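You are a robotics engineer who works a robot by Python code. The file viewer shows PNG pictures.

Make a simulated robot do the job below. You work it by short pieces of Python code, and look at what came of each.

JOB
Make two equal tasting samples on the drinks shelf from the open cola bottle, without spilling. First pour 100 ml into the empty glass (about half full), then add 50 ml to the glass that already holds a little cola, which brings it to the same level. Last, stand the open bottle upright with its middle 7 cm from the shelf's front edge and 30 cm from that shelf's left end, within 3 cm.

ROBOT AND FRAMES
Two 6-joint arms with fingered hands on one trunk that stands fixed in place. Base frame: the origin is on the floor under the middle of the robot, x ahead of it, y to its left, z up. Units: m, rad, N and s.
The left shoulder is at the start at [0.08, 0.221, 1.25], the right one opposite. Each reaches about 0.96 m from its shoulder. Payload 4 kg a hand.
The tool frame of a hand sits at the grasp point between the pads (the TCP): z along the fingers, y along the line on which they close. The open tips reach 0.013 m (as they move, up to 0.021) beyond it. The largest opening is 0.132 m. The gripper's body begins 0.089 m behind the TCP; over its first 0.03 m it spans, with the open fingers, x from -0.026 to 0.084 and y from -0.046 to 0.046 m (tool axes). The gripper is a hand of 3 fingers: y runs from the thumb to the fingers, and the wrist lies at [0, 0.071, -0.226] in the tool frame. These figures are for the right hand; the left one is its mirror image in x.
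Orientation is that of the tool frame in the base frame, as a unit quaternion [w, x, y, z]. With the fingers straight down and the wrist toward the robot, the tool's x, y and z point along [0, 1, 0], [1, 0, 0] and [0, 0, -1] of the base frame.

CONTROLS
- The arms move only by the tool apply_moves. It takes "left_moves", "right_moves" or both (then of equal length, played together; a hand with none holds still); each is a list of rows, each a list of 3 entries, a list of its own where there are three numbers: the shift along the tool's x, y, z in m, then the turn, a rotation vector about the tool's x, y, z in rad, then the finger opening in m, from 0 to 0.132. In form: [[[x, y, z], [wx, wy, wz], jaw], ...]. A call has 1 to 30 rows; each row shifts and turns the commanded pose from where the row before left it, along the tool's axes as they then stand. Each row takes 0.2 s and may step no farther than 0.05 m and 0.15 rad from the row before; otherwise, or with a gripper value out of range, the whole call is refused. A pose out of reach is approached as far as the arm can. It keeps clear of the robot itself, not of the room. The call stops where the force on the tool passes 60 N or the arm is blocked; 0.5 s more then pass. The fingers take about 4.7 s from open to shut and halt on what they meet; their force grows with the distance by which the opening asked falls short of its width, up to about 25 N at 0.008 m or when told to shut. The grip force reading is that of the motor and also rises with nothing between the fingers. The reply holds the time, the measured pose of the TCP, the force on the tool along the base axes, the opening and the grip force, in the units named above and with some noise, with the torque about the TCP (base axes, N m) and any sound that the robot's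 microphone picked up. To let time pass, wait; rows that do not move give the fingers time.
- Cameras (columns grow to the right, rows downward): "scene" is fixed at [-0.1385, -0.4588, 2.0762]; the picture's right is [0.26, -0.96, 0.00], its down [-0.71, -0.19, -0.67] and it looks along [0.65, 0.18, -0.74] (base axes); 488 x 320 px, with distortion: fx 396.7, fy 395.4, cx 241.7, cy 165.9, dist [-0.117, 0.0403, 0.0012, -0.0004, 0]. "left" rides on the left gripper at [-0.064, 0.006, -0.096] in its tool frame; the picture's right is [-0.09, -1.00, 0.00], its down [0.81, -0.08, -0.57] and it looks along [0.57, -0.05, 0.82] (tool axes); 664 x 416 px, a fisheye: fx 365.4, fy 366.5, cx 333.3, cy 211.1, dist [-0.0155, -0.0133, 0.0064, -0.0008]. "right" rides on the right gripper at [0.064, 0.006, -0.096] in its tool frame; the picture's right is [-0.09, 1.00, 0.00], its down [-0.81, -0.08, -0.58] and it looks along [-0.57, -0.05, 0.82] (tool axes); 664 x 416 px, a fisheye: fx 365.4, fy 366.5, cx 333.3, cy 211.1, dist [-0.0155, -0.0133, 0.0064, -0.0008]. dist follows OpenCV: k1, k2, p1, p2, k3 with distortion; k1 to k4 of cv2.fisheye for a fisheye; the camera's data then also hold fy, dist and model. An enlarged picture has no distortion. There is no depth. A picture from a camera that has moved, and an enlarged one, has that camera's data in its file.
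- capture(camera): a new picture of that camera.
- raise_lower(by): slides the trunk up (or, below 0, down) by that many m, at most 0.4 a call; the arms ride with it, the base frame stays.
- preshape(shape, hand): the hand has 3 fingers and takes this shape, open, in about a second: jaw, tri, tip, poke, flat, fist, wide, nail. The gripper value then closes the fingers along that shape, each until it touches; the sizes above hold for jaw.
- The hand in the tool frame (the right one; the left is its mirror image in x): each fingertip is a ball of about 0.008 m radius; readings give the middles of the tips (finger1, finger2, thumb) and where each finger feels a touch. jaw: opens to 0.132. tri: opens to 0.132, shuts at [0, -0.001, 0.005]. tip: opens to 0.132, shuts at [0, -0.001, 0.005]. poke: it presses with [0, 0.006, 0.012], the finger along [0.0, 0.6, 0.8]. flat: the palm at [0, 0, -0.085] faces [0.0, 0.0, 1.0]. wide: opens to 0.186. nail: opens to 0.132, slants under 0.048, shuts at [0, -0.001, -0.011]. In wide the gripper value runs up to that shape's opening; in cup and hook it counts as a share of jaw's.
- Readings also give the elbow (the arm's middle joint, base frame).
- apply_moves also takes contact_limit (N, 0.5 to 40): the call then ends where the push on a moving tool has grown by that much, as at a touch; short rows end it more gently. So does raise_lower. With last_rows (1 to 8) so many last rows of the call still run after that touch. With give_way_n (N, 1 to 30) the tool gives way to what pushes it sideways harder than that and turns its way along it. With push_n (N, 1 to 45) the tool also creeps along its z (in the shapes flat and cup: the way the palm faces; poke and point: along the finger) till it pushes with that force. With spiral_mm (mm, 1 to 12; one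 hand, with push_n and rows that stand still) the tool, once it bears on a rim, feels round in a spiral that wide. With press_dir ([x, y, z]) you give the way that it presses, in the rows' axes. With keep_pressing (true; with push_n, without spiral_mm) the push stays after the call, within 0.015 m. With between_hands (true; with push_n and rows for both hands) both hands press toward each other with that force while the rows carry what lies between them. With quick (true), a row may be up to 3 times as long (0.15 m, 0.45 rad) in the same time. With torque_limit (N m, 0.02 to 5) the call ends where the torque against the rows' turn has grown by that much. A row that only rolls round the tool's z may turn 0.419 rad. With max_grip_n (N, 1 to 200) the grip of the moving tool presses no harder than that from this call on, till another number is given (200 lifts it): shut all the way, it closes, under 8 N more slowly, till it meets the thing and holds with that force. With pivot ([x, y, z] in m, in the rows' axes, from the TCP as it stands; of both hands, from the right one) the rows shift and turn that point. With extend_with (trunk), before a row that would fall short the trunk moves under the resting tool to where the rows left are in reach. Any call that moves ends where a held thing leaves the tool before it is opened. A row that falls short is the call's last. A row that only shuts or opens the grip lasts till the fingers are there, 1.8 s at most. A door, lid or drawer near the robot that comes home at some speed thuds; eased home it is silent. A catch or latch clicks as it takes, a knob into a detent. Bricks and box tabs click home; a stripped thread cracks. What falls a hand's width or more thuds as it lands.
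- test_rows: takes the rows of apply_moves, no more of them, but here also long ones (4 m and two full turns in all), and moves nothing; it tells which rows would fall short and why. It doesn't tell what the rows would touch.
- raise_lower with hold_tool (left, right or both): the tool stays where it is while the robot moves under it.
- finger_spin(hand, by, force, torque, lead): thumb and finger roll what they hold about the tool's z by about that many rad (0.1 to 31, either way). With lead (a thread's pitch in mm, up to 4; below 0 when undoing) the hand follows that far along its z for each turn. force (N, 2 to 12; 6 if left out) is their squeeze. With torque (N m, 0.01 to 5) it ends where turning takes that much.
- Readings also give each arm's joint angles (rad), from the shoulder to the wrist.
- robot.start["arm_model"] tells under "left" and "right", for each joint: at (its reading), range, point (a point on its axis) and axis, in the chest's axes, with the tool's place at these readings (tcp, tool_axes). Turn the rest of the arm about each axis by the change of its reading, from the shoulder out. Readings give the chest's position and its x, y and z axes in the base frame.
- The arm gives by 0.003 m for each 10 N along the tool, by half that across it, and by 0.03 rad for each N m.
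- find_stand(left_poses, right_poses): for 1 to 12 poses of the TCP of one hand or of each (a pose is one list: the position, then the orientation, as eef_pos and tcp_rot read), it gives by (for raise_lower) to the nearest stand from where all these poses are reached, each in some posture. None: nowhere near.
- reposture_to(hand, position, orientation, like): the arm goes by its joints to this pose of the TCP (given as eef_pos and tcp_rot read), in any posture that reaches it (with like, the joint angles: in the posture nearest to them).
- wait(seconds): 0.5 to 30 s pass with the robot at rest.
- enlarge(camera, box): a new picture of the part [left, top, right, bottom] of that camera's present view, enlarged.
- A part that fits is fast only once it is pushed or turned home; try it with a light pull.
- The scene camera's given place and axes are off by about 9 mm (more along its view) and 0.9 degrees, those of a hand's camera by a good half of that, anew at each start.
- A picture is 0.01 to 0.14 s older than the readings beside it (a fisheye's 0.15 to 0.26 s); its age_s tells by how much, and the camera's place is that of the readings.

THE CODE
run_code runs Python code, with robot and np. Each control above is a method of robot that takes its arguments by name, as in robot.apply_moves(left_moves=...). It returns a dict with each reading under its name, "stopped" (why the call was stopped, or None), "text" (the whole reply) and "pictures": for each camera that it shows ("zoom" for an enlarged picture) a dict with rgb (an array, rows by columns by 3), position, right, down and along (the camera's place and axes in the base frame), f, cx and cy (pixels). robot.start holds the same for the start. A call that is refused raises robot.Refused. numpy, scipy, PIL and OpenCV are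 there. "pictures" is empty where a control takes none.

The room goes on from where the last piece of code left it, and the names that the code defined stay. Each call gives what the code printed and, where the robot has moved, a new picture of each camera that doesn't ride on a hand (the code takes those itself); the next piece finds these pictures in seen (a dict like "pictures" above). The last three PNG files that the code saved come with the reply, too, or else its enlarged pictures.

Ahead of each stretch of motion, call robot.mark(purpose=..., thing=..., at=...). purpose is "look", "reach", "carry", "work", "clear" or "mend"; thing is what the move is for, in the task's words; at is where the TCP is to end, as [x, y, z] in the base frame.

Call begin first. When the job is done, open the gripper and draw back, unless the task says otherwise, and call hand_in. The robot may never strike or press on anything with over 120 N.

Request:
begin()

```text
The code runs in /workdir/runs/start0.
time: 0.0
left_eef_pos: [0.5743, 0.3997, 0.6617]
left_tcp_rot: [0.104, 0.684, 0.686, 0.225]
left_force: [-1.1, 0.3, 0.1]
left_torque: [0.0, 0.01, 0.0]
left_opening: 0.1321
left_grip_force: 0.1
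left_shape: jaw
left_fingertips: [[-0.0123, 0.0738, 0.0054], [0.0128, 0.0747, 0.0052], [0.0, -0.0746, 0.0045]]
left_joint angles: [0.3, 0.251, 0.0, 1.422, -0.222, -1.845, -0.283]
left_elbow: [0.2057, 0.261, 0.8965]
right_eef_pos: [0.258, -0.2214, 1.3059]
right_tcp_rot: [-0.001, 0.707, 0.707, 0.0]
right_force: [0.0, -0.1, 0.1]
right_torque: [0.0, 0.0, 0.02]
right_opening: 0.1318
right_grip_force: 0.1
right_shape: jaw
right_fingertips: [[0.0117, 0.0739, 0.0049], [-0.0126, 0.0741, 0.0051], [-0.0001, -0.0748, 0.0038]]
right_joint angles: [0.003, 1.37, 0.0, 2.269, 0.002, 1.948, -0.002]
right_elbow: [0.4556, -0.2237, 1.2104]
trunk travel left (down, up): [-0.502, 0.338]
chest position: [0.0035, 0.0009, 1.2497]
chest axes: [[1.0, -0.0002, -0.0028], [0.0002, 1.0, -0.0003], [0.0028, 0.0003, 1.0]]
at 0 s; pictures: scene
```

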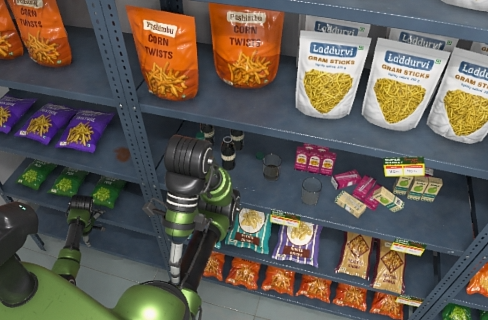

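```python
import json
from PIL import Image
s=robot.start
for k,v in s.items():
    if k not in('pictures','text'): print(k, v)
print({k:(v if k!='rgb' else v.shape) for k,v in s['pictures']['scene'].items()})
def save(p,name,scale=1):
    im=Image.fromarray(np.asarray(p['rgb']).astype(np.uint8))
    if scale!=1: im=im.resize((int(im.width*scale),int(im.height*scale)),Image.LANCZOS)
    im.save(name)
save(s['pictures']['scene'],'s.png',3)
l=robot.capture(camera='left'); r=robot.capture(camera='right')
save(l['pictures']['left'],'l.png',1.5); save(r['pictures']['right'],'r.png',1.5)
print(l['text'])
```

```text
stopped None
time 0.0
left_eef_pos [0.5743, 0.3997, 0.6617]
left_tcp_rot [0.104, 0.684, 0.686, 0.225]
left_force [-1.1, 0.3, 0.1]
left_torque [0.0, 0.01, 0.0]
left_opening 0.1321
left_grip_force 0.1
left_shape jaw
left_fingertips [[-0.0123, 0.0738, 0.0054], [0.0128, 0.0747, 0.0052], [0.0, -0.0746, 0.0045]]
left_joint angles [0.3, 0.251, 0.0, 1.422, -0.222, -1.845, -0.283]
left_elbow [0.2057, 0.261, 0.8965]
right_eef_pos [0.258, -0.2214, 1.3059]
right_tcp_rot [-0.001, 0.707, 0.707, 0.0]
right_force [0.0, -0.1, 0.1]
right_torque [0.0, 0.0, 0.02]
right_opening 0.1318
right_grip_force 0.1
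right_shape jaw
right_fingertips [[0.0117, 0.0739, 0.0049], [-0.0126, 0.0741, 0.0051], [-0.0001, -0.0748, 0.0038]]
right_joint angles [0.003, 1.37, 0.0, 2.269, 0.002, 1.948, -0.002]
right_elbow [0.4556, -0.2237, 1.2104]
trunk travel left (down, up) [-0.502, 0.338]
chest position [0.0035, 0.0009, 1.2497]
chest axes [[1.0, -0.0002, -0.0028], [0.0002, 1.0, -0.0003], [0.0028, 0.0003, 1.0]]
arm_model {'left': {'at': [0.29985, 0.25133, 0.0, 1.42314, -0.22148, -1.84464, -0.28309], 'range': [[-1.8675, 1.8675], [-1.15192, 2.16421], [0.0, 0.0], [0.03491, 2.56563], [-2.86234, 2.86234], [-2.00713, 2.00713], [-3.00197, 3.00197]], 'point': [[0.0762, 0.2204, 0.104], [0.0765, 0.2204, 0.0004], [0.1036, 0.2287, -0.1085], [0.2017, 0.2589, -0.353], [0.3095, 0.2923, -0.3791], [0.5304, 0.3606, -0.3544], [0.5148, 0.3712, -0.4218]], 'axis': [[-0.0028, -0.0003, 1.0], [0.2955, -0.9554, 0.0005], [0.0, 0.0, 0.0], [0.2955, -0.9554, 0.0005], [-0.9499, -0.2938, -0.1062], [0.3106, -0.9252, -0.218], [0.224, -0.1516, 0.9627]], 'slides': [False, False, False, False, False, False, False], 'tcp': [0.57, 0.4006, -0.584], 'tool_axes': [[-0.0402, 0.9855, 0.1646], [0.8899, -0.0396, 0.4544], [0.4543, 0.1647, -0.8755]]}, 'right': {'at': [0.00314, 1.37008, 0.0, 2.26945, 0.00157, 1.94761, -0.00175], 'range': [[-1.8675, 1.8675], [-1.15192, 2.16421], [0.0, 0.0], [0.03491, 2.56563], [-2.86234, 2.86234], [-2.00713, 2.00713], [-3.00197, 3.00197]], 'point': [[0.0762, -0.2213, 0.1039], [0.0765, -0.2213, 0.0003], [0.1868, -0.2216, -0.0218], [0.4517, -0.2224, -0.0363], [0.4324, -0.2224, 0.078], [0.3208, -0.2221, 0.282], [0.276, -0.222, 0.2282]], 'axis': [[0.0028, 0.0003, -1.0], [-0.0031, -1.0, -0.0003], [0.0, 0.0, 0.0], [-0.0031, -1.0, -0.0003], [-0.48, 0.0012, 0.8773], [-0.0017, -1.0, 0.0004], [-0.6391, 0.0007, -0.7691]],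 'slides': [False, False, False, False, False, False, False], 'tcp': [0.2512, -0.2219, 0.056], 'tool_axes': [[0.0004, 1.0, 0.0006], [1.0, -0.0004, 0.0048], [0.0048, 0.0006, -1.0]]}}
{'position': array([-0.1385, -0.4588,  2.0762]), 'right': array([ 0.2627, -0.9649,  0.    ]), 'down': array([-0.712 , -0.1938, -0.6749]), 'along': array([ 0.6512,  0.1773, -0.7379]), 'f': 396.7, 'cx': 241.7, 'cy': 165.9, 'fy': 395.4, 'dist': array([-0.117 ,  0.0403,  0.0012, -0.0004,  0.    ]), 'model': 'radial', 'age_s': 0.058, 'rgb': (320, 488, 3)}
taken
at 0 s; pictures: s.png, l.png, r.png
```

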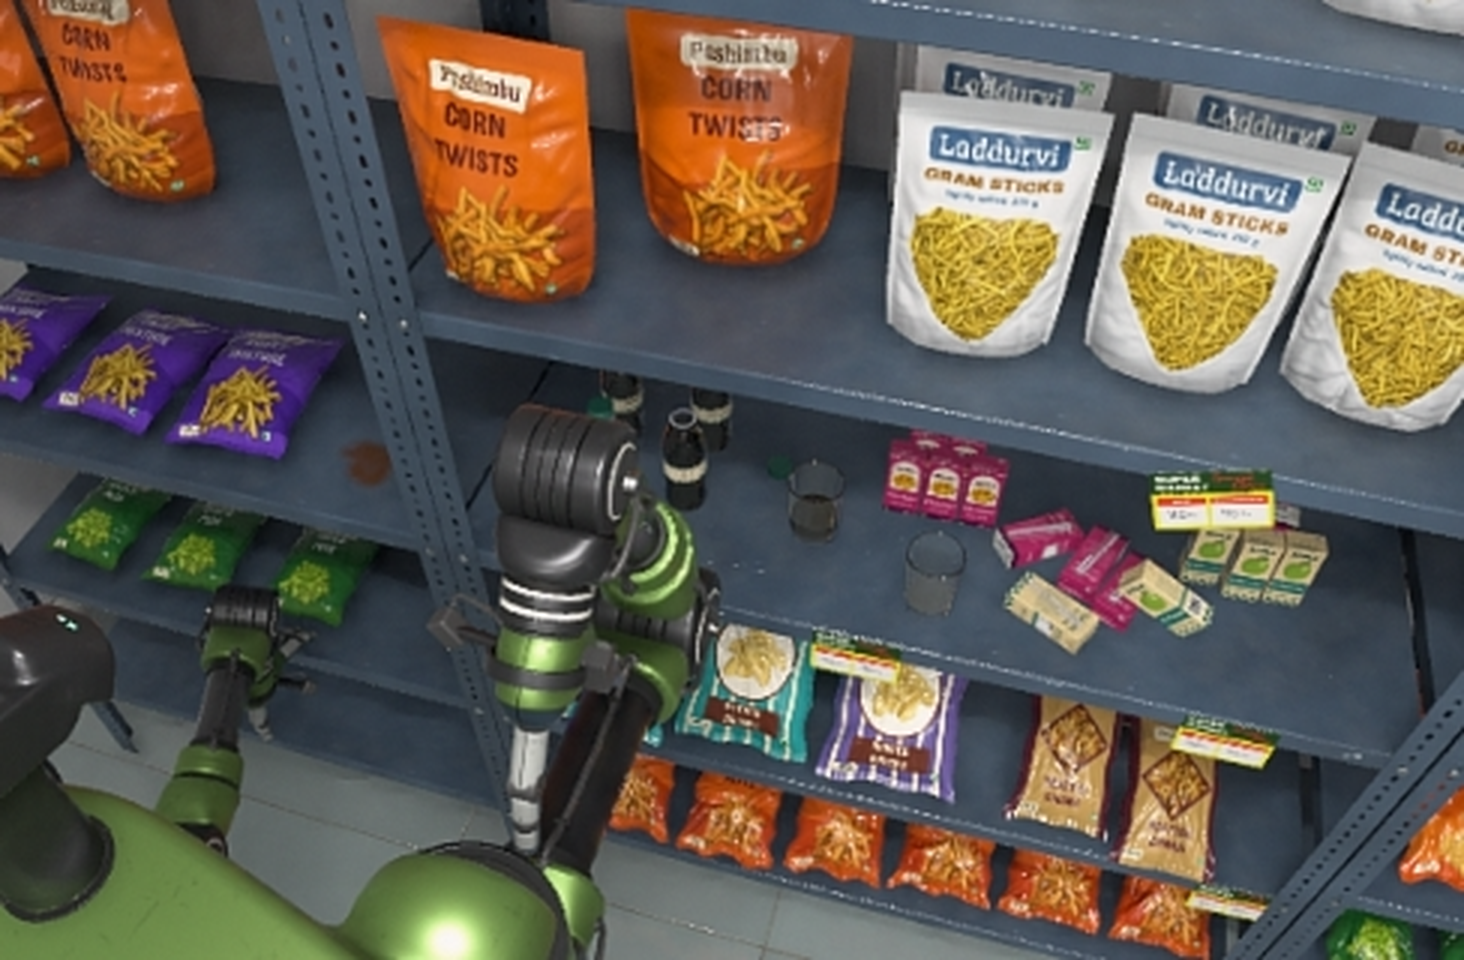

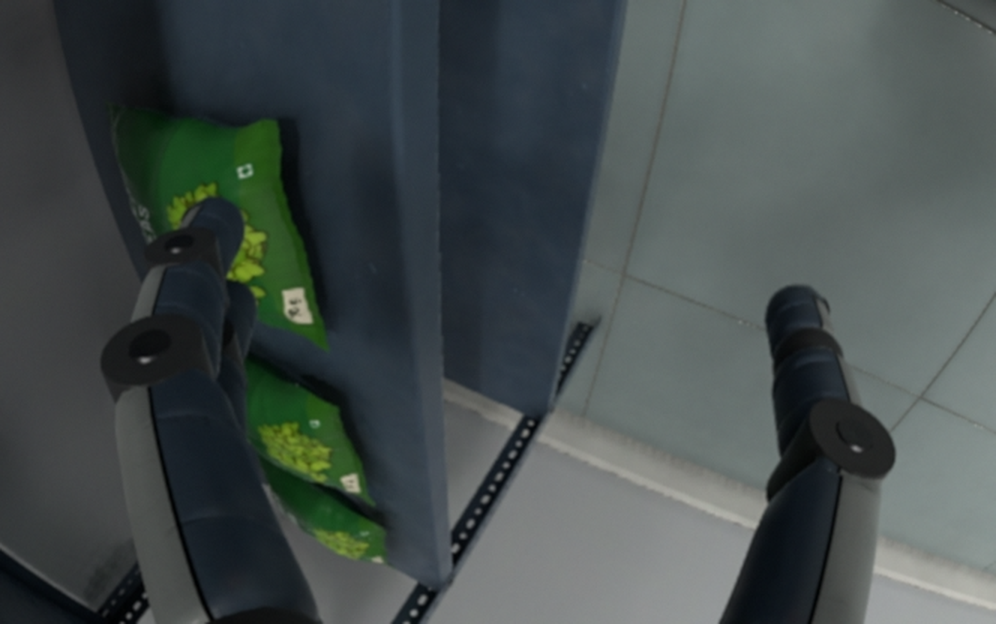

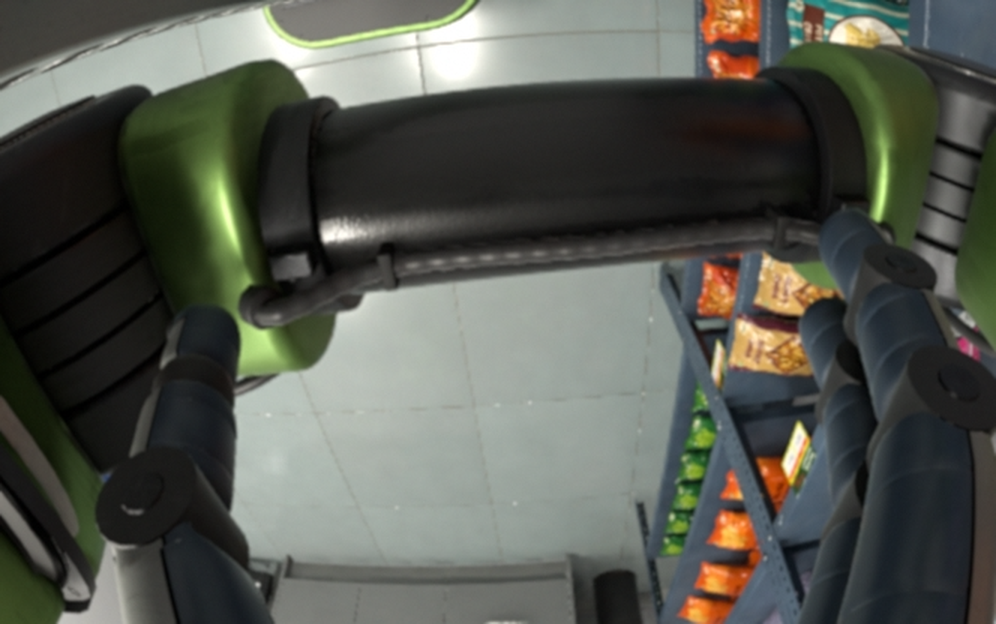

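```python
Z={}
def zoom(cam,box,name,scale=1):
    r=robot.enlarge(camera=cam,box=box); p=r['pictures']['zoom']; save(p,name+'.png',scale); Z[name]=p
    print(name,{k:(v if k!='rgb' else v.shape) for k,v in p.items()}); return p
zoom('scene',[185,110,295,190],'z1',2)
zoom('scene',[245,135,345,215],'z2',2)
zoom('scene',[110,80,290,280],'z3',2)
```

```text
z1 {'position': array([-0.1385, -0.4588,  2.0762]), 'right': array([ 0.2627, -0.9649,  0.    ]), 'down': array([-0.712 , -0.1938, -0.6749]), 'along': array([ 0.6512,  0.1773, -0.7379]), 'f': 1579.6, 'cx': 250.8, 'cy': 224.4, 'age_s': 0.058, 'rgb': (321, 488, 3)}
z2 {'position': array([-0.1385, -0.4588,  2.0762]), 'right': array([ 0.2627, -0.9649,  0.    ]), 'down': array([-0.712 , -0.1938, -0.6749]), 'along': array([ 0.6512,  0.1773, -0.7379]), 'f': 1571.0, 'cx': 30.8, 'cy': 124.1, 'age_s': 0.058, 'rgb': (321, 488, 3)}
z3 {'position': array([-0.1385, -0.4588,  2.0762]), 'right': array([ 0.2627, -0.9649,  0.    ]), 'down': array([-0.712 , -0.1938, -0.6749]), 'along': array([ 0.6512,  0.1773, -0.7379]), 'f': 622.3, 'cx': 311.0, 'cy': 137.6, 'age_s': 0.058, 'rgb': (321, 488, 3)}
at 0 s; pictures: z1.png, z2.png, z3.png
```

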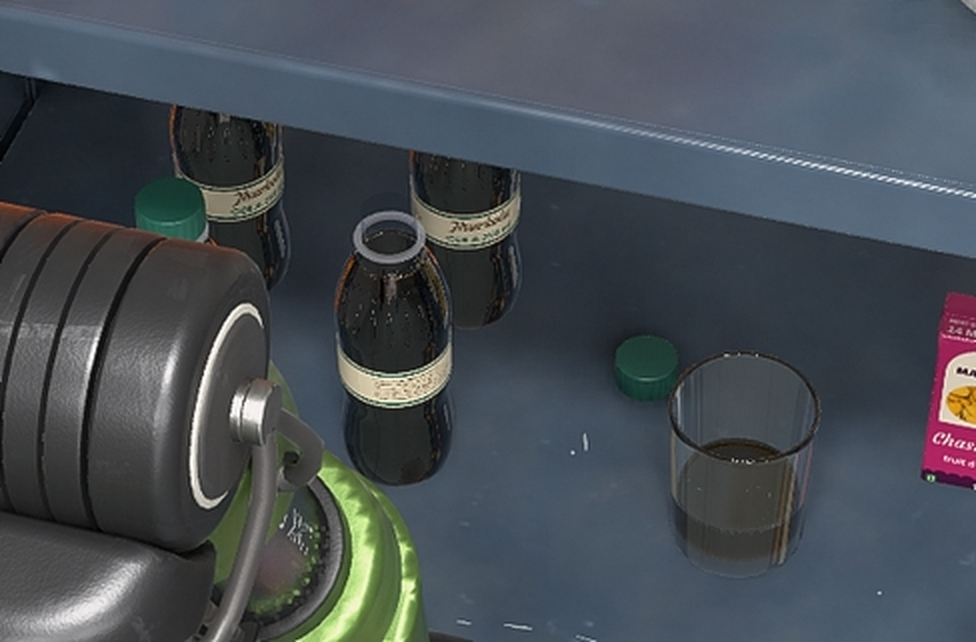

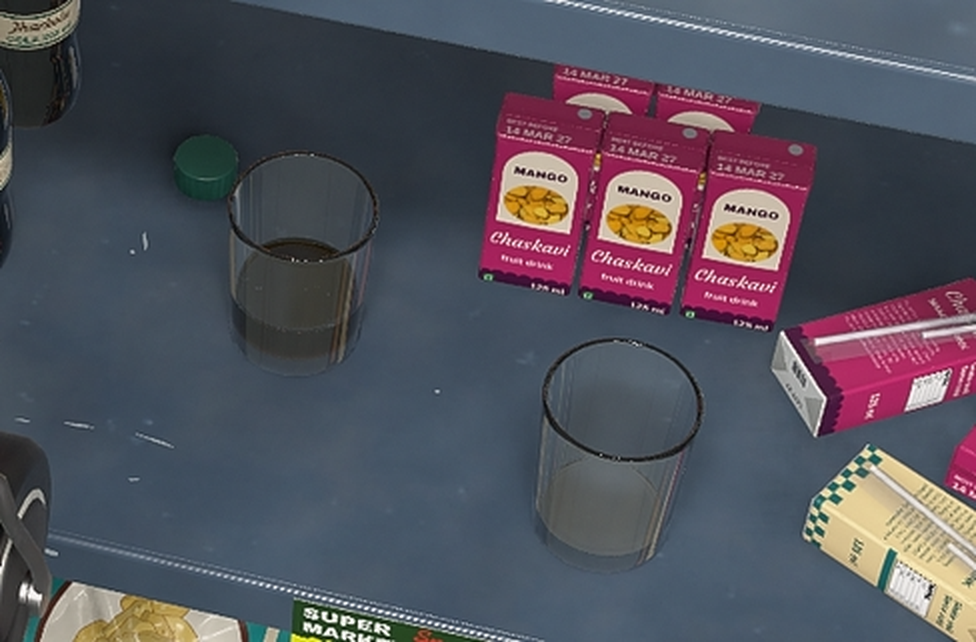

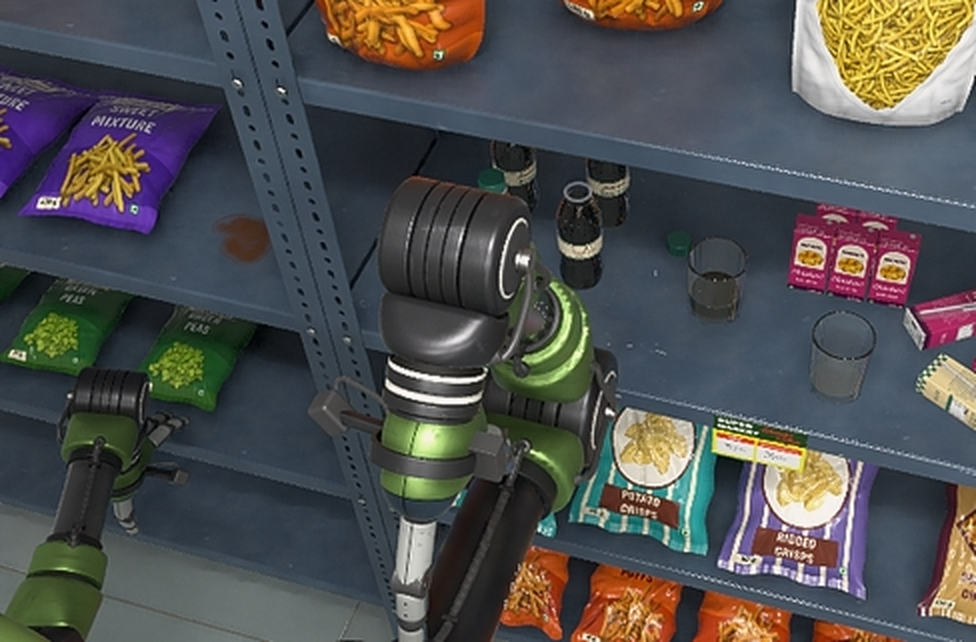

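```python
import cv2
from scipy.spatial.transform import Rotation as Rot
def ray(p,u,v):
    K=np.array([[p['f'],0,p['cx']],[0,p.get('fy',p['f']),p['cy']],[0,0,1.]])
    pt=np.array([[[u,v]]],float)
    m=p.get('model')
    if m is None: x,y=(u-p['cx'])/p['f'],(v-p['cy'])/p.get('fy',p['f'])
    elif m=='radial': x,y=cv2.undistortPoints(pt,K,np.array(p['dist'],float))[0,0]
    else: x,y=cv2.fisheye.undistortPoints(pt,K,np.array(p['dist'],float))[0,0]
    d=x*np.array(p['right'])+y*np.array(p['down'])+np.array(p['along'])
    return np.array(p['position'],float),d/np.linalg.norm(d)
def hit(p,u,v,ax,val):
    o,d=ray(p,u,v); return o+d*(val-o[ax])/d[ax]
def proj(p,P):
    P=np.atleast_2d(np.array(P,float))-np.array(p['position'])
    c=np.stack([P@np.array(p['right']),P@np.array(p['down']),P@np.array(p['along'])],1)
    K=np.array([[p['f'],0,p['cx']],[0,p.get('fy',p['f']),p['cy']],[0,0,1.]])
    m=p.get('model')
    if m is None: return (c/c[:,2:])@K.T[:,:2]
    if m=='radial': return cv2.projectPoints(c,np.zeros(3),np.zeros(3),K,np.array(p['dist'],float))[0][:,0]
    return cv2.fisheye.projectPoints(c[:,None,:],np.zeros(3),np.zeros(3),K,np.array(p['dist'],float))[0][:,0]
def tri(rays):
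    A=np.zeros((3,3));b=np.zeros(3)
    for o,d in rays:
        M=np.eye(3)-np.outer(d,d);A+=M;b+=M@o
    X=np.linalg.solve(A,b)
    return X,[np.linalg.norm(np.cross(X-o,d)) for o,d in rays]
S0=s['pictures']['scene']; L0=l['pictures']['left']; R0=r['pictures']['right']
print({k:v for k,v in L0.items() if k!='rgb'});print({k:v for k,v in R0.items() if k!='rgb'})
zoom('scene',[0,150,150,290],'z4',2)
zoom('scene',[340,160,488,320],'z5',2)
zoom('right',[400,0,664,416],'z6',1.5)
```

```text
{'position': array([0.5382, 0.3219, 0.7376]), 'right': array([-0.8853, -0.053 , -0.4621]), 'down': array([-0.3584,  0.7109,  0.6051]), 'along': array([ 0.2965,  0.7012, -0.6483]), 'f': 365.4, 'cx': 333.3, 'cy': 211.1, 'fy': 366.5, 'dist': array([-0.0155, -0.0133,  0.0064, -0.0008]), 'model': 'fisheye', 'age_s': 0.219}
{'position': array([ 0.2641, -0.1574,  1.4   ]), 'right': array([ 9.956e-01, -9.360e-02,  3.000e-04]), 'down': array([-0.0766, -0.8144,  0.5752]), 'along': array([-0.0536, -0.5727, -0.818 ]), 'f': 365.4, 'cx': 333.3, 'cy': 211.1, 'fy': 366.5, 'dist': array([-0.0155, -0.0133,  0.0064, -0.0008]), 'model': 'fisheye', 'age_s': 0.219}
z4 {'position': array([-0.1385, -0.4588,  2.0762]), 'right': array([ 0.2627, -0.9649,  0.    ]), 'down': array([-0.712 , -0.1938, -0.6749]), 'along': array([ 0.6512,  0.1773, -0.7379]), 'f': 864.0, 'cx': 587.8, 'cy': 36.4, 'age_s': 0.058, 'rgb': (321, 488, 3)}
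z5 {'position': array([-0.1385, -0.4588,  2.0762]), 'right': array([ 0.2627, -0.9649,  0.    ]), 'down': array([-0.712 , -0.1938, -0.6749]), 'along': array([ 0.6512,  0.1773, -0.7379]), 'f': 750.1, 'cx': -22.6, 'cy': 12.0, 'age_s': 0.058, 'rgb': (321, 488, 3)}
z6 {'position': array([ 0.2641, -0.1574,  1.4   ]), 'right': array([ 9.956e-01, -9.360e-02,  3.000e-04]), 'down': array([-0.0766, -0.8144,  0.5752]), 'along': array([-0.0536, -0.5727, -0.818 ]), 'f': 318.3, 'cx': 35.6, 'cy': 339.5, 'age_s': 0.219, 'rgb': (664, 664, 3)}
at 0 s; pictures: z4.png, z5.png, z6.png
```

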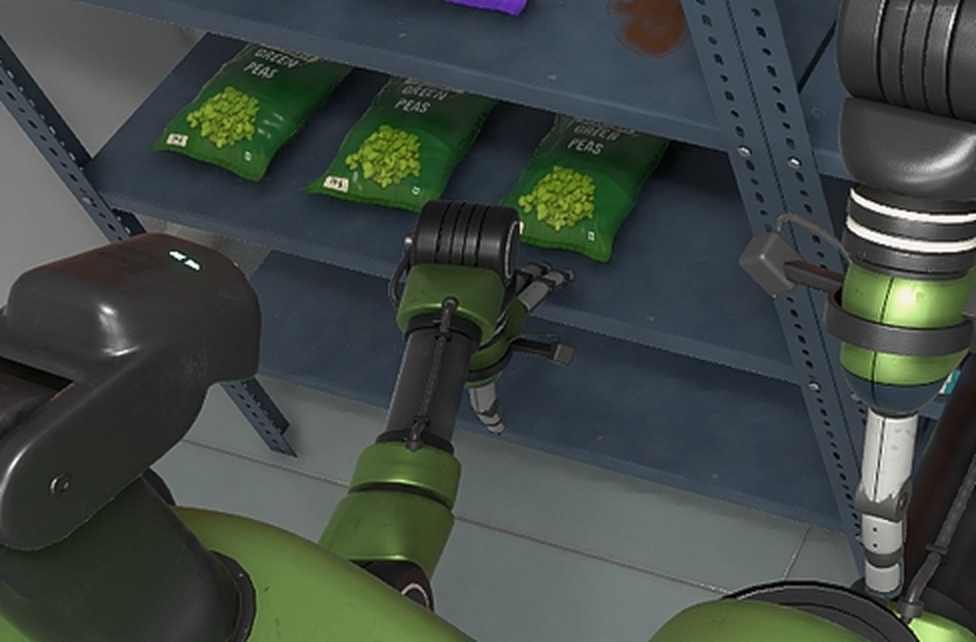

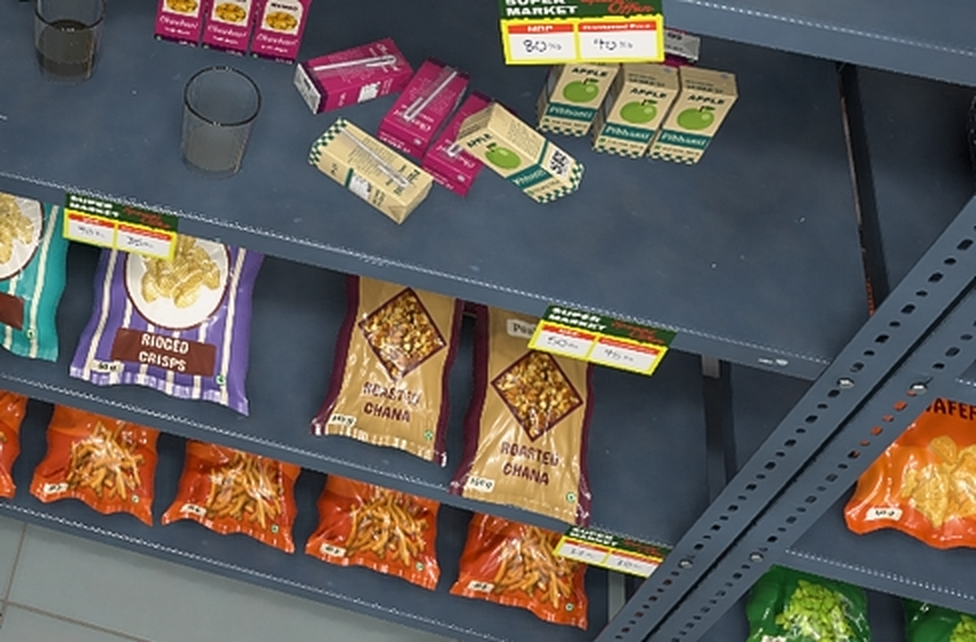

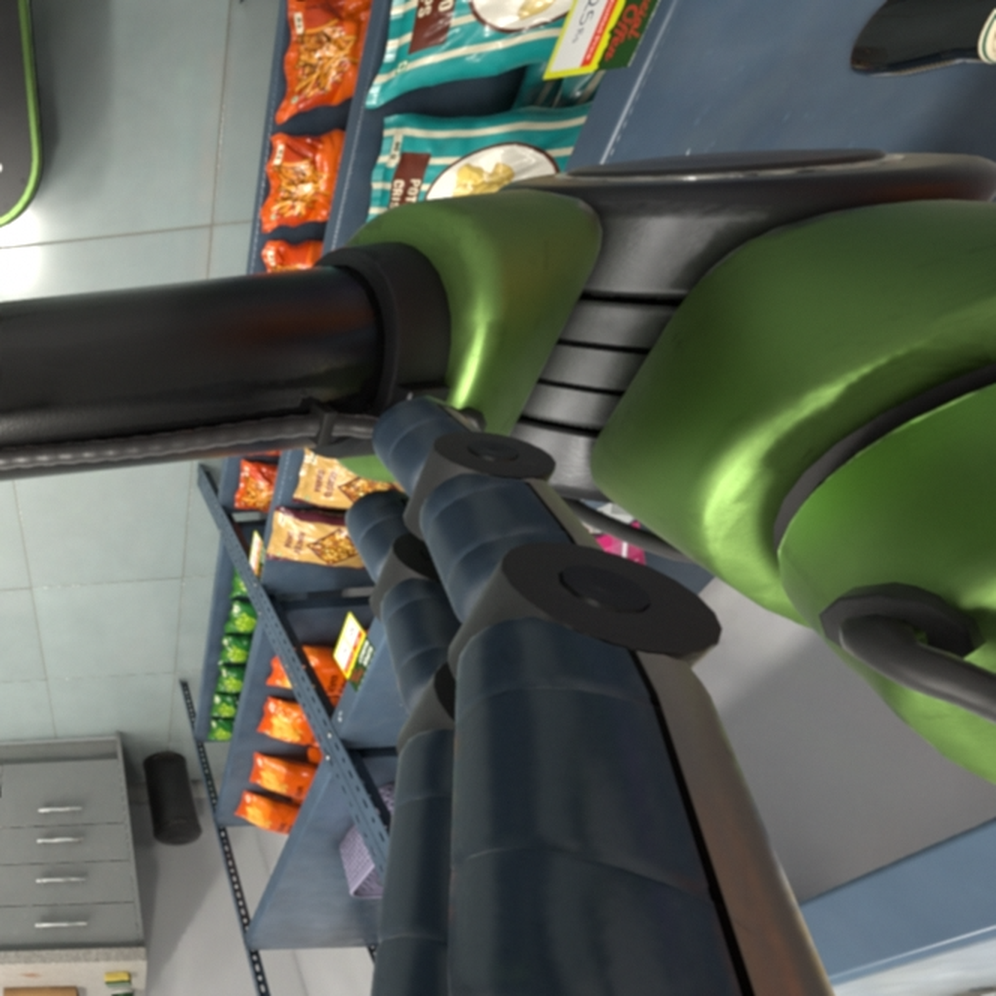

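```python
np.set_printoptions(precision=4,suppress=True,linewidth=160)
def px(u,v,sc): return ((u+.5)/sc-.5,(v+.5)/sc-.5)
print('foot scene',hit(Z['z4'],*px(286,454,2),2,0))
print('foot left',hit(L0,*px(586,322,1.5),2,0))
print('foot right',hit(Z['z6'],*px(200,466,1.5),2,0), hit(Z['z6'],*px(183,682,1.5),2,0))
print('label peas',tri([ray(Z['z4'],*px(336,184,2)),ray(L0,*px(297,305,1.5))]),tri([ray(Z['z4'],*px(336,184,2)),ray(L0,*px(350,484,1.5))]),tri([ray(Z['z4'],*px(178,140,2)),ray(L0,*px(378,560,1.5))]))
print('tag',tri([ray(Z['z5'],*px(529,346,2)),ray(Z['z6'],*px(349,612,1.5))]),tri([ray(Z['z5'],*px(653,374,2)),ray(Z['z6'],*px(333,655,1.5))]))
print('bolt',tri([ray(Z['z5'],*px(845,383,2)),ray(Z['z6'],*px(328,738,1.5))]),tri([ray(Z['z5'],*px(919,387,2)),ray(Z['z6'],*px(325,756,1.5))]))
for X in (0.6,0.62,0.64,0.66):
    print(X,'edge',hit(Z['z2'],*px(60,536,2),0,X),hit(Z['z2'],*px(520,636,2),0,X),hit(Z['z5'],*px(820,367,2),0,X),'upper',hit(Z['z3'],*px(330,88,2),0,X),hit(Z['z3'],*px(950,208,2),0,X))
```

```text
foot scene [0.7022 1.0203 0.    ]
foot left [0.6963 1.0429 0.    ]
foot right [ 0.68   -1.0054  0.    ] [ 0.6965 -2.2049  0.    ]
label peas (array([0.8834, 0.7918, 0.4628]), [np.float64(0.06592270165083018), np.float64(0.06592270165083017)]) (array([0.7484, 0.7409, 0.5996]), [np.float64(0.01523088243322574), np.float64(0.015230882433225705)]) (array([0.7536, 0.9429, 0.6011]), [np.float64(0.016960756052566583), np.float64(0.016960756052566257)])
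tag (array([ 0.6851, -0.7792,  0.8637]), [np.float64(0.0004614766721019855), np.float64(0.00046147667210214987)]) (array([ 0.6851, -0.8877,  0.8638]), [np.float64(0.0006804148818568122), np.float64(0.0006804148818567666)])
bolt (array([ 0.6693, -1.0168,  0.94  ]), [np.float64(0.0025283014774351107), np.float64(0.0025283014774351445)]) (array([ 0.6775, -1.0744,  0.943 ]), [np.float64(0.0009479628498613218), np.float64(0.0009479628498615021)])
0.6 edge [ 0.6    -0.2569  1.0684] [ 0.6    -0.4431  1.0685] [ 0.6   -0.947  1.047] upper [0.6    0.0004 1.4021] [ 0.6    -0.5231  1.394 ]
0.62 edge [ 0.62   -0.2514  1.0411] [ 0.62   -0.4427  1.0412] [ 0.62   -0.9602  1.0192] upper [0.62   0.0128 1.3838] [ 0.62   -0.5248  1.3755]
0.64 edge [ 0.64   -0.2459  1.0138] [ 0.64   -0.4423  1.0139] [ 0.64   -0.9734  0.9913] upper [0.64   0.0253 1.3655] [ 0.64   -0.5266  1.357 ]
0.66 edge [ 0.66   -0.2404  0.9865] [ 0.66   -0.4418  0.9866] [ 0.66   -0.9866  0.9634] upper [0.66   0.0377 1.3473] [ 0.66   -0.5283  1.3386]
at 0 s; pictures: none, as the robot has not moved
```

```python
zoom('scene',[205,128,251,176],'zb',3)
zoom('scene',[252,146,294,186],'zg1',3)
zoom('scene',[292,170,334,210],'zg2',3)
```

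```text
zb {'position': array([-0.1385, -0.4588,  2.0762]), 'right': array([ 0.2627, -0.9649,  0.    ]), 'down': array([-0.712 , -0.1938, -0.6749]), 'along': array([ 0.6512,  0.1773, -0.7379]), 'f': 2641.4, 'cx': 335.2, 'cy': 253.5, 'age_s': 0.058, 'rgb': (321, 488, 3)}
zg1 {'position': array([-0.1385, -0.4588,  2.0762]), 'right': array([ 0.2627, -0.9649,  0.    ]), 'down': array([-0.712 , -0.1938, -0.6749]), 'along': array([ 0.6512,  0.1773, -0.7379]), 'f': 3166.2, 'cx': -6.3, 'cy': 160.1, 'age_s': 0.058, 'rgb': (321, 488, 3)}
zg2 {'position': array([-0.1385, -0.4588,  2.0762]), 'right': array([ 0.2627, -0.9649,  0.    ]), 'down': array([-0.712 , -0.1938, -0.6749]), 'along': array([ 0.6512,  0.1773, -0.7379]), 'f': 3145.4, 'cx': -324.6, 'cy': -32.5, 'age_s': 0.058, 'rgb': (321, 488, 3)}
at 0 s; pictures: zb.png, zg1.png, zg2.png
```

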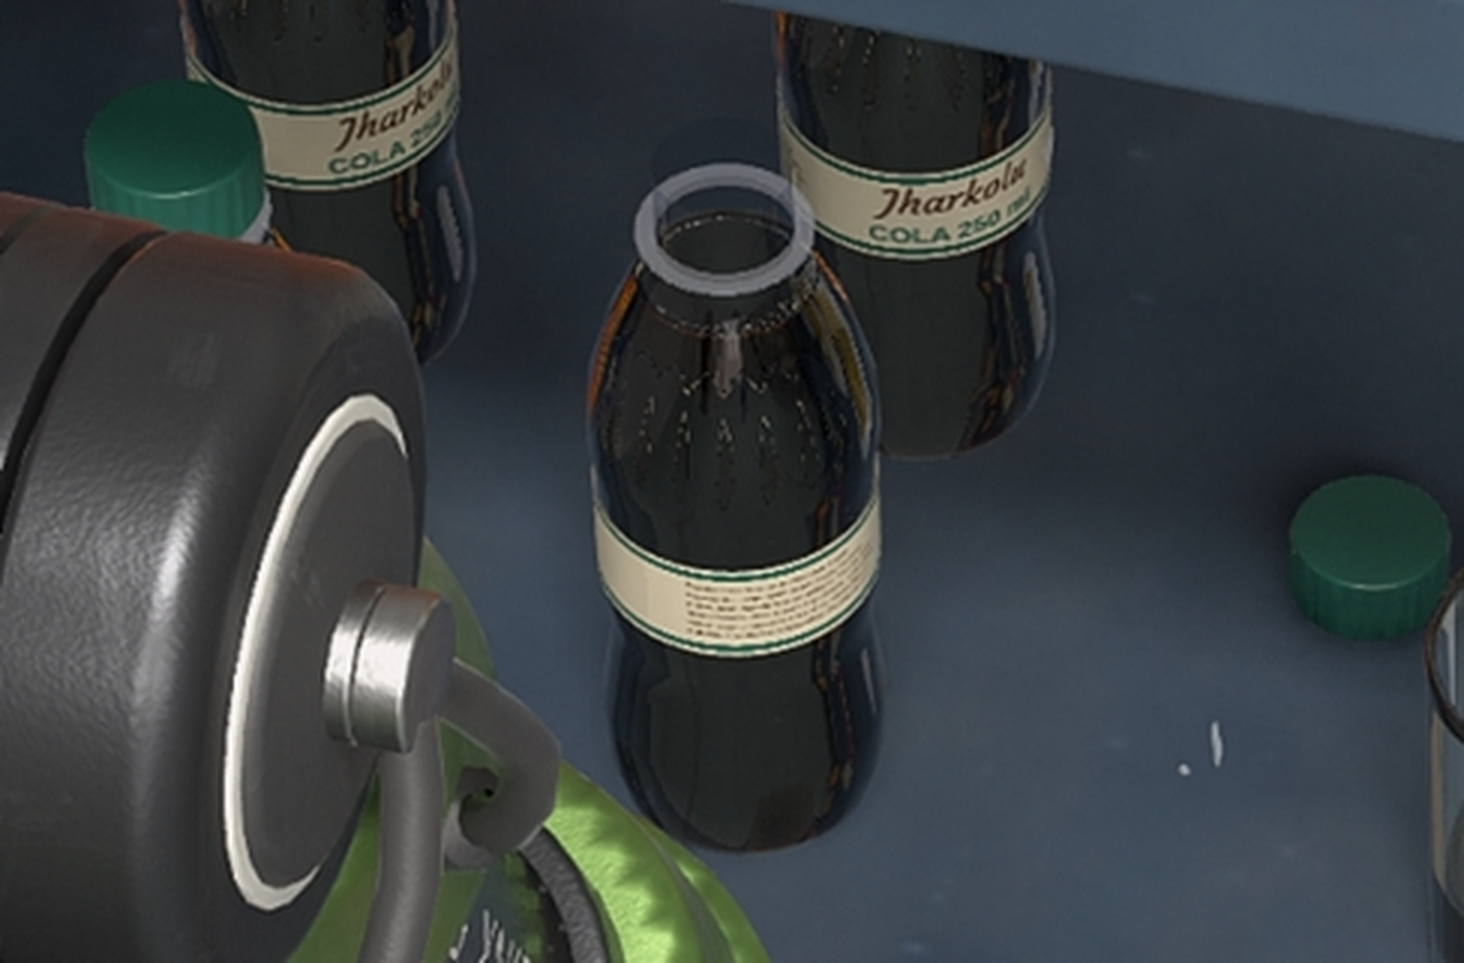

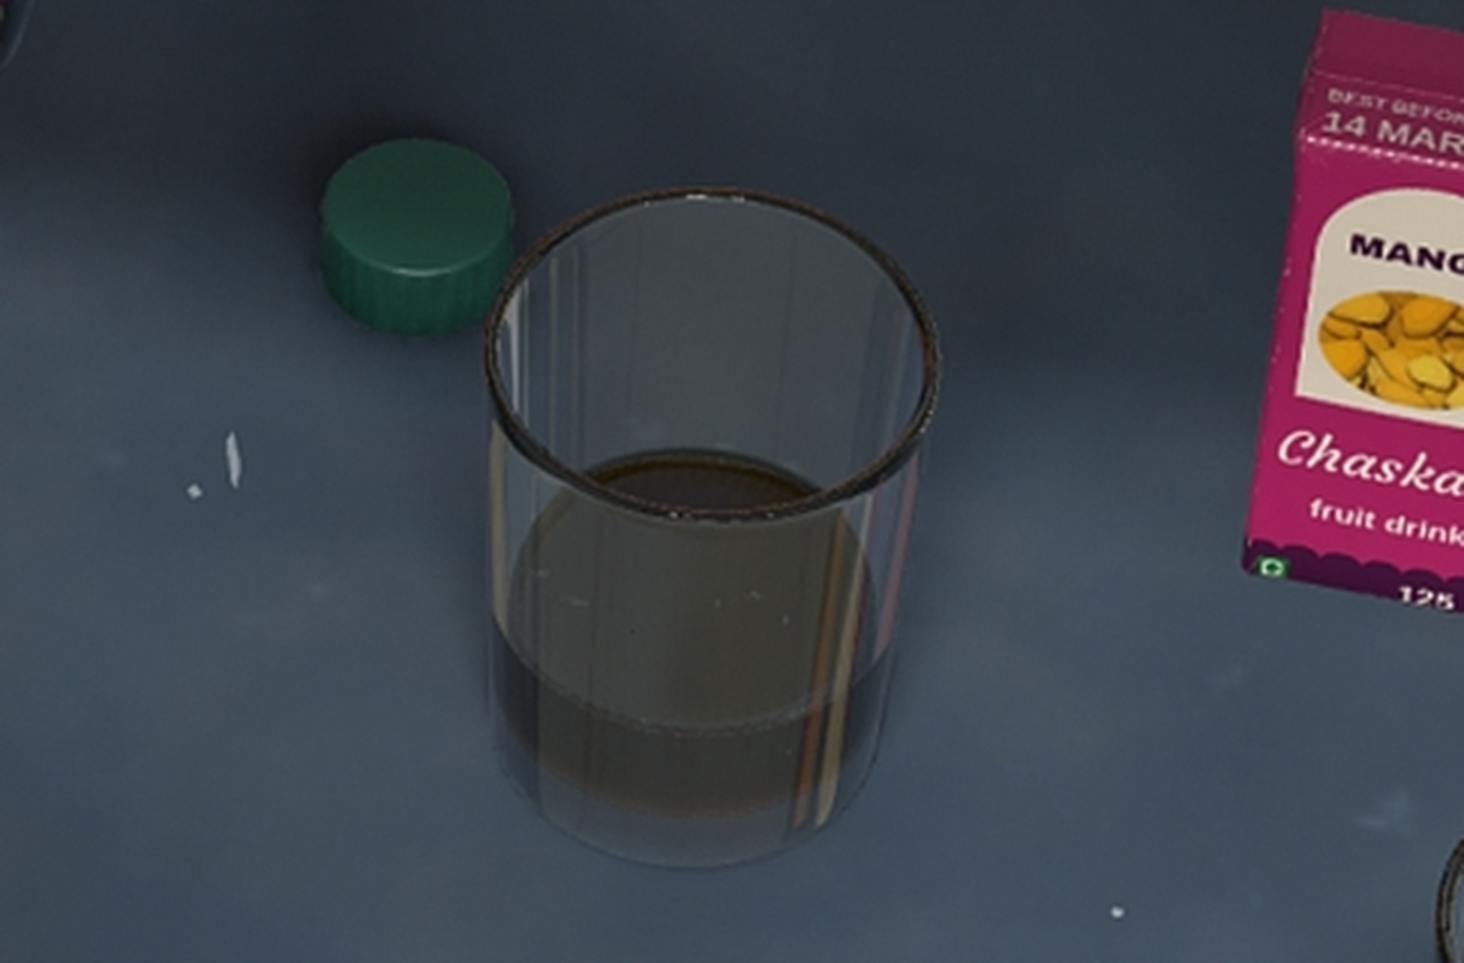

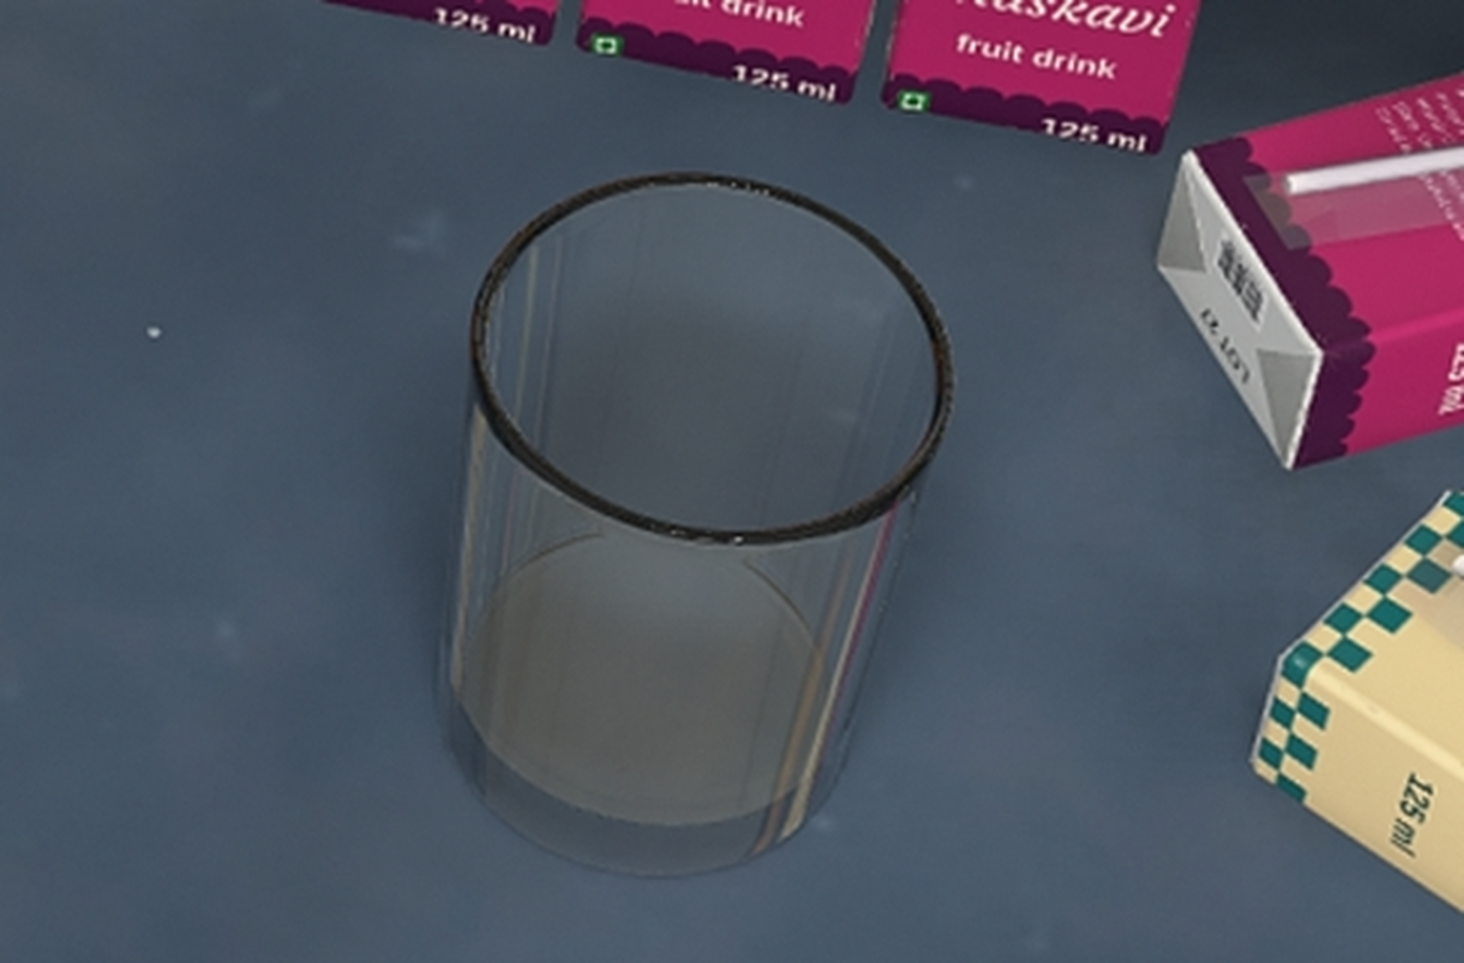

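```python
from scipy.optimize import least_squares
ZS=0.945
def circ(p,pts,sc,z):
    P=np.array([hit(p,*px(u,v,sc),2,z)[:2] for u,v in pts])
    f=least_squares(lambda c:np.linalg.norm(P-c[:2],axis=1)-c[2],[*P.mean(0)+[0.01,0],0.03])
    return f.x,np.abs(f.fun).max()
def circ_on_axis(p,pts,sc,xy,z0):
    def res(c):
        P=np.array([hit(p,*px(u,v,sc),2,c[0])[:2] for u,v in pts]); return np.linalg.norm(P-xy,axis=1)-c[1]
    f=least_squares(res,[z0,0.03]); return f.x,np.abs(f.fun).max()
g1b=[(494,750),(540,820),(610,858),(690,870),(770,855),(830,822),(878,750)]
g1r=[(484,355),(530,250),(620,198),(712,185),(810,205),(900,270),(941,360),(900,455),(810,508),(712,523),(610,505),(525,450)]
g2b=[(443,750),(490,820),(570,864),(660,878),(750,860),(810,822),(843,760)]
g2r=[(470,335),(510,240),(600,184),(700,171),(810,198),(910,270),(955,380),(915,480),(830,530),(730,546),(610,520),(510,445)]
for nm,b,rr in(('zg1',g1b,g1r),('zg2',g2b,g2r)):
    c,e=circ(Z[nm],b,3,ZS); print(nm,c,e, circ_on_axis(Z[nm],rr,3,c[:2],1.02))
    for z in(1.02,1.025,1.03): print(z,circ(Z[nm],rr,3,z))
bb=[(630,790),(680,838),(750,852),(820,835),(865,785)]
print('bottle base',circ(Z['zb'],bb,3,ZS+0.003))
ring=[(634,228),(660,183),(724,163),(790,185),(815,230),(790,275),(724,296),(660,275)]
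for z in(1.08,1.09,1.1,1.11): print(z,circ(Z['zb'],ring,3,z))
labt=[(594,500),(640,548),(735,571),(830,545),(880,490)]; labb=[(600,580),(650,636),(738,658),(830,632),(880,565)]
for z in(1.0,1.01,1.02,1.03,1.04): print(z,circ(Z['zb'],labt,3,z),circ(Z['zb'],labb,3,z))
print('cap',hit(Z['zg1'],*px(418,203,3),2,ZS+0.016))
print('back bottle',hit(Z['zb'],*px(925,460,3),2,ZS))
print('left cap',hit(Z['zb'],*px(172,138,3),2,1.11))
print('mango',hit(Z['z2'],*px(480,279,2),2,ZS),hit(Z['z2'],*px(772,333,2),2,ZS))
print('lying',hit(Z['z2'],*px(772,372,2),2,ZS),hit(Z['z2'],*px(805,540,2),2,ZS))
print('left end',hit(Z['z3'],*px(437,135,2),2,ZS),hit(Z['z3'],*px(355,283,2),2,ZS),'right end',hit(Z['z5'],*px(838,70,2),2,ZS),hit(Z['z5'],*px(868,310,2),2,ZS))
print('post',hit(Z['z3'],*px(366,330,2),0,0.683))
print('rcam bottle',hit(Z['z6'],*px(852,55,1.5),2,ZS), 'edge',hit(Z['z6'],*px(672,5,1.5),2,ZS),hit(Z['z6'],*px(603,160,1.5),2,ZS))
```

```text
zg1 [ 0.8396 -0.3069  0.0308] 0.0003634827663378422 (array([1.0297, 0.0348]), np.float64(0.0006964105421179631))
1.02 (array([ 0.8485, -0.3053,  0.0351]), np.float64(0.0006996840072896679))
1.025 (array([ 0.8439, -0.306 ,  0.0349]), np.float64(0.0006963717372053604))
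1.03 (array([ 0.8392, -0.3067,  0.0347]), np.float64(0.0006930594669954104))
zg2 [ 0.7642 -0.4643  0.0311] 0.0004439635099626922 (array([1.029 , 0.0349]), np.float64(0.0005082564435633513))
1.02 (array([ 0.772 , -0.4646,  0.0352]), np.float64(0.0003886746590835849))
1.025 (array([ 0.7677, -0.4646,  0.035 ]), np.float64(0.00038683470598322584))
1.03 (array([ 0.7633, -0.4645,  0.0348]), np.float64(0.00038499475293661545))
bottle base (array([ 0.8441, -0.1395,  0.0236]), np.float64(0.0002290559999743938))
1.08 (array([ 0.8536, -0.1356,  0.0169]), np.float64(0.0005798947381035306))
1.09 (array([ 0.8436, -0.1388,  0.0167]), np.float64(0.0005740736725040503))
1.1 (array([ 0.8337, -0.1421,  0.0165]), np.float64(0.0005682526071128444))
1.11 (array([ 0.8237, -0.1453,  0.0164]), np.float64(0.0005624315418126108))
1.0 (array([ 0.872 , -0.1301,  0.0284]), np.float64(8.304381594774132e-05)) (array([ 0.8492, -0.1376,  0.0268]), np.float64(0.00011193524111390366))
1.01 (array([ 0.8626, -0.1332,  0.0282]), np.float64(8.227217666498254e-05)) (array([ 0.84  , -0.1406,  0.0265]), np.float64(0.0001108953673055052))
1.02 (array([ 0.8533, -0.1363,  0.0279]), np.float64(8.150053735134569e-05)) (array([ 0.8308, -0.1435,  0.0263]), np.float64(0.00010985548647085217))
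1.03 (array([ 0.8439, -0.1393,  0.0277]), np.float64(8.072889803470429e-05)) (array([ 0.8216, -0.1465,  0.026 ]), np.float64(0.0001088155984577295))
1.04 (array([ 0.8345, -0.1424,  0.0274]), np.float64(7.99572587007677e-05)) (array([ 0.8124, -0.1495,  0.0258]), np.float64(0.00010777570296212693))
cap [ 0.9239 -0.2434  0.961 ]
back bottle [ 0.9345 -0.1497  0.945 ]
left cap [ 0.8203 -0.0437  1.11  ]
mango [ 0.8937 -0.3872  0.945 ] [ 0.8961 -0.5275  0.945 ]
lying [ 0.8717 -0.5303  0.945 ] [ 0.7762 -0.556   0.945 ]
left end [1.0456 0.1277 0.945 ] [0.762 0.126 0.945] right end [ 1.0312 -1.0499  0.945 ] [ 0.7435 -1.042   0.945 ]
post [0.683  0.0749 0.9625]
rcam bottle [ 0.8254 -0.1421  0.945 ] edge [ 0.6844 -0.1042  0.945 ] [ 0.6858 -0.1883  0.945 ]
at 0 s; pictures: none, as the robot has not moved
```

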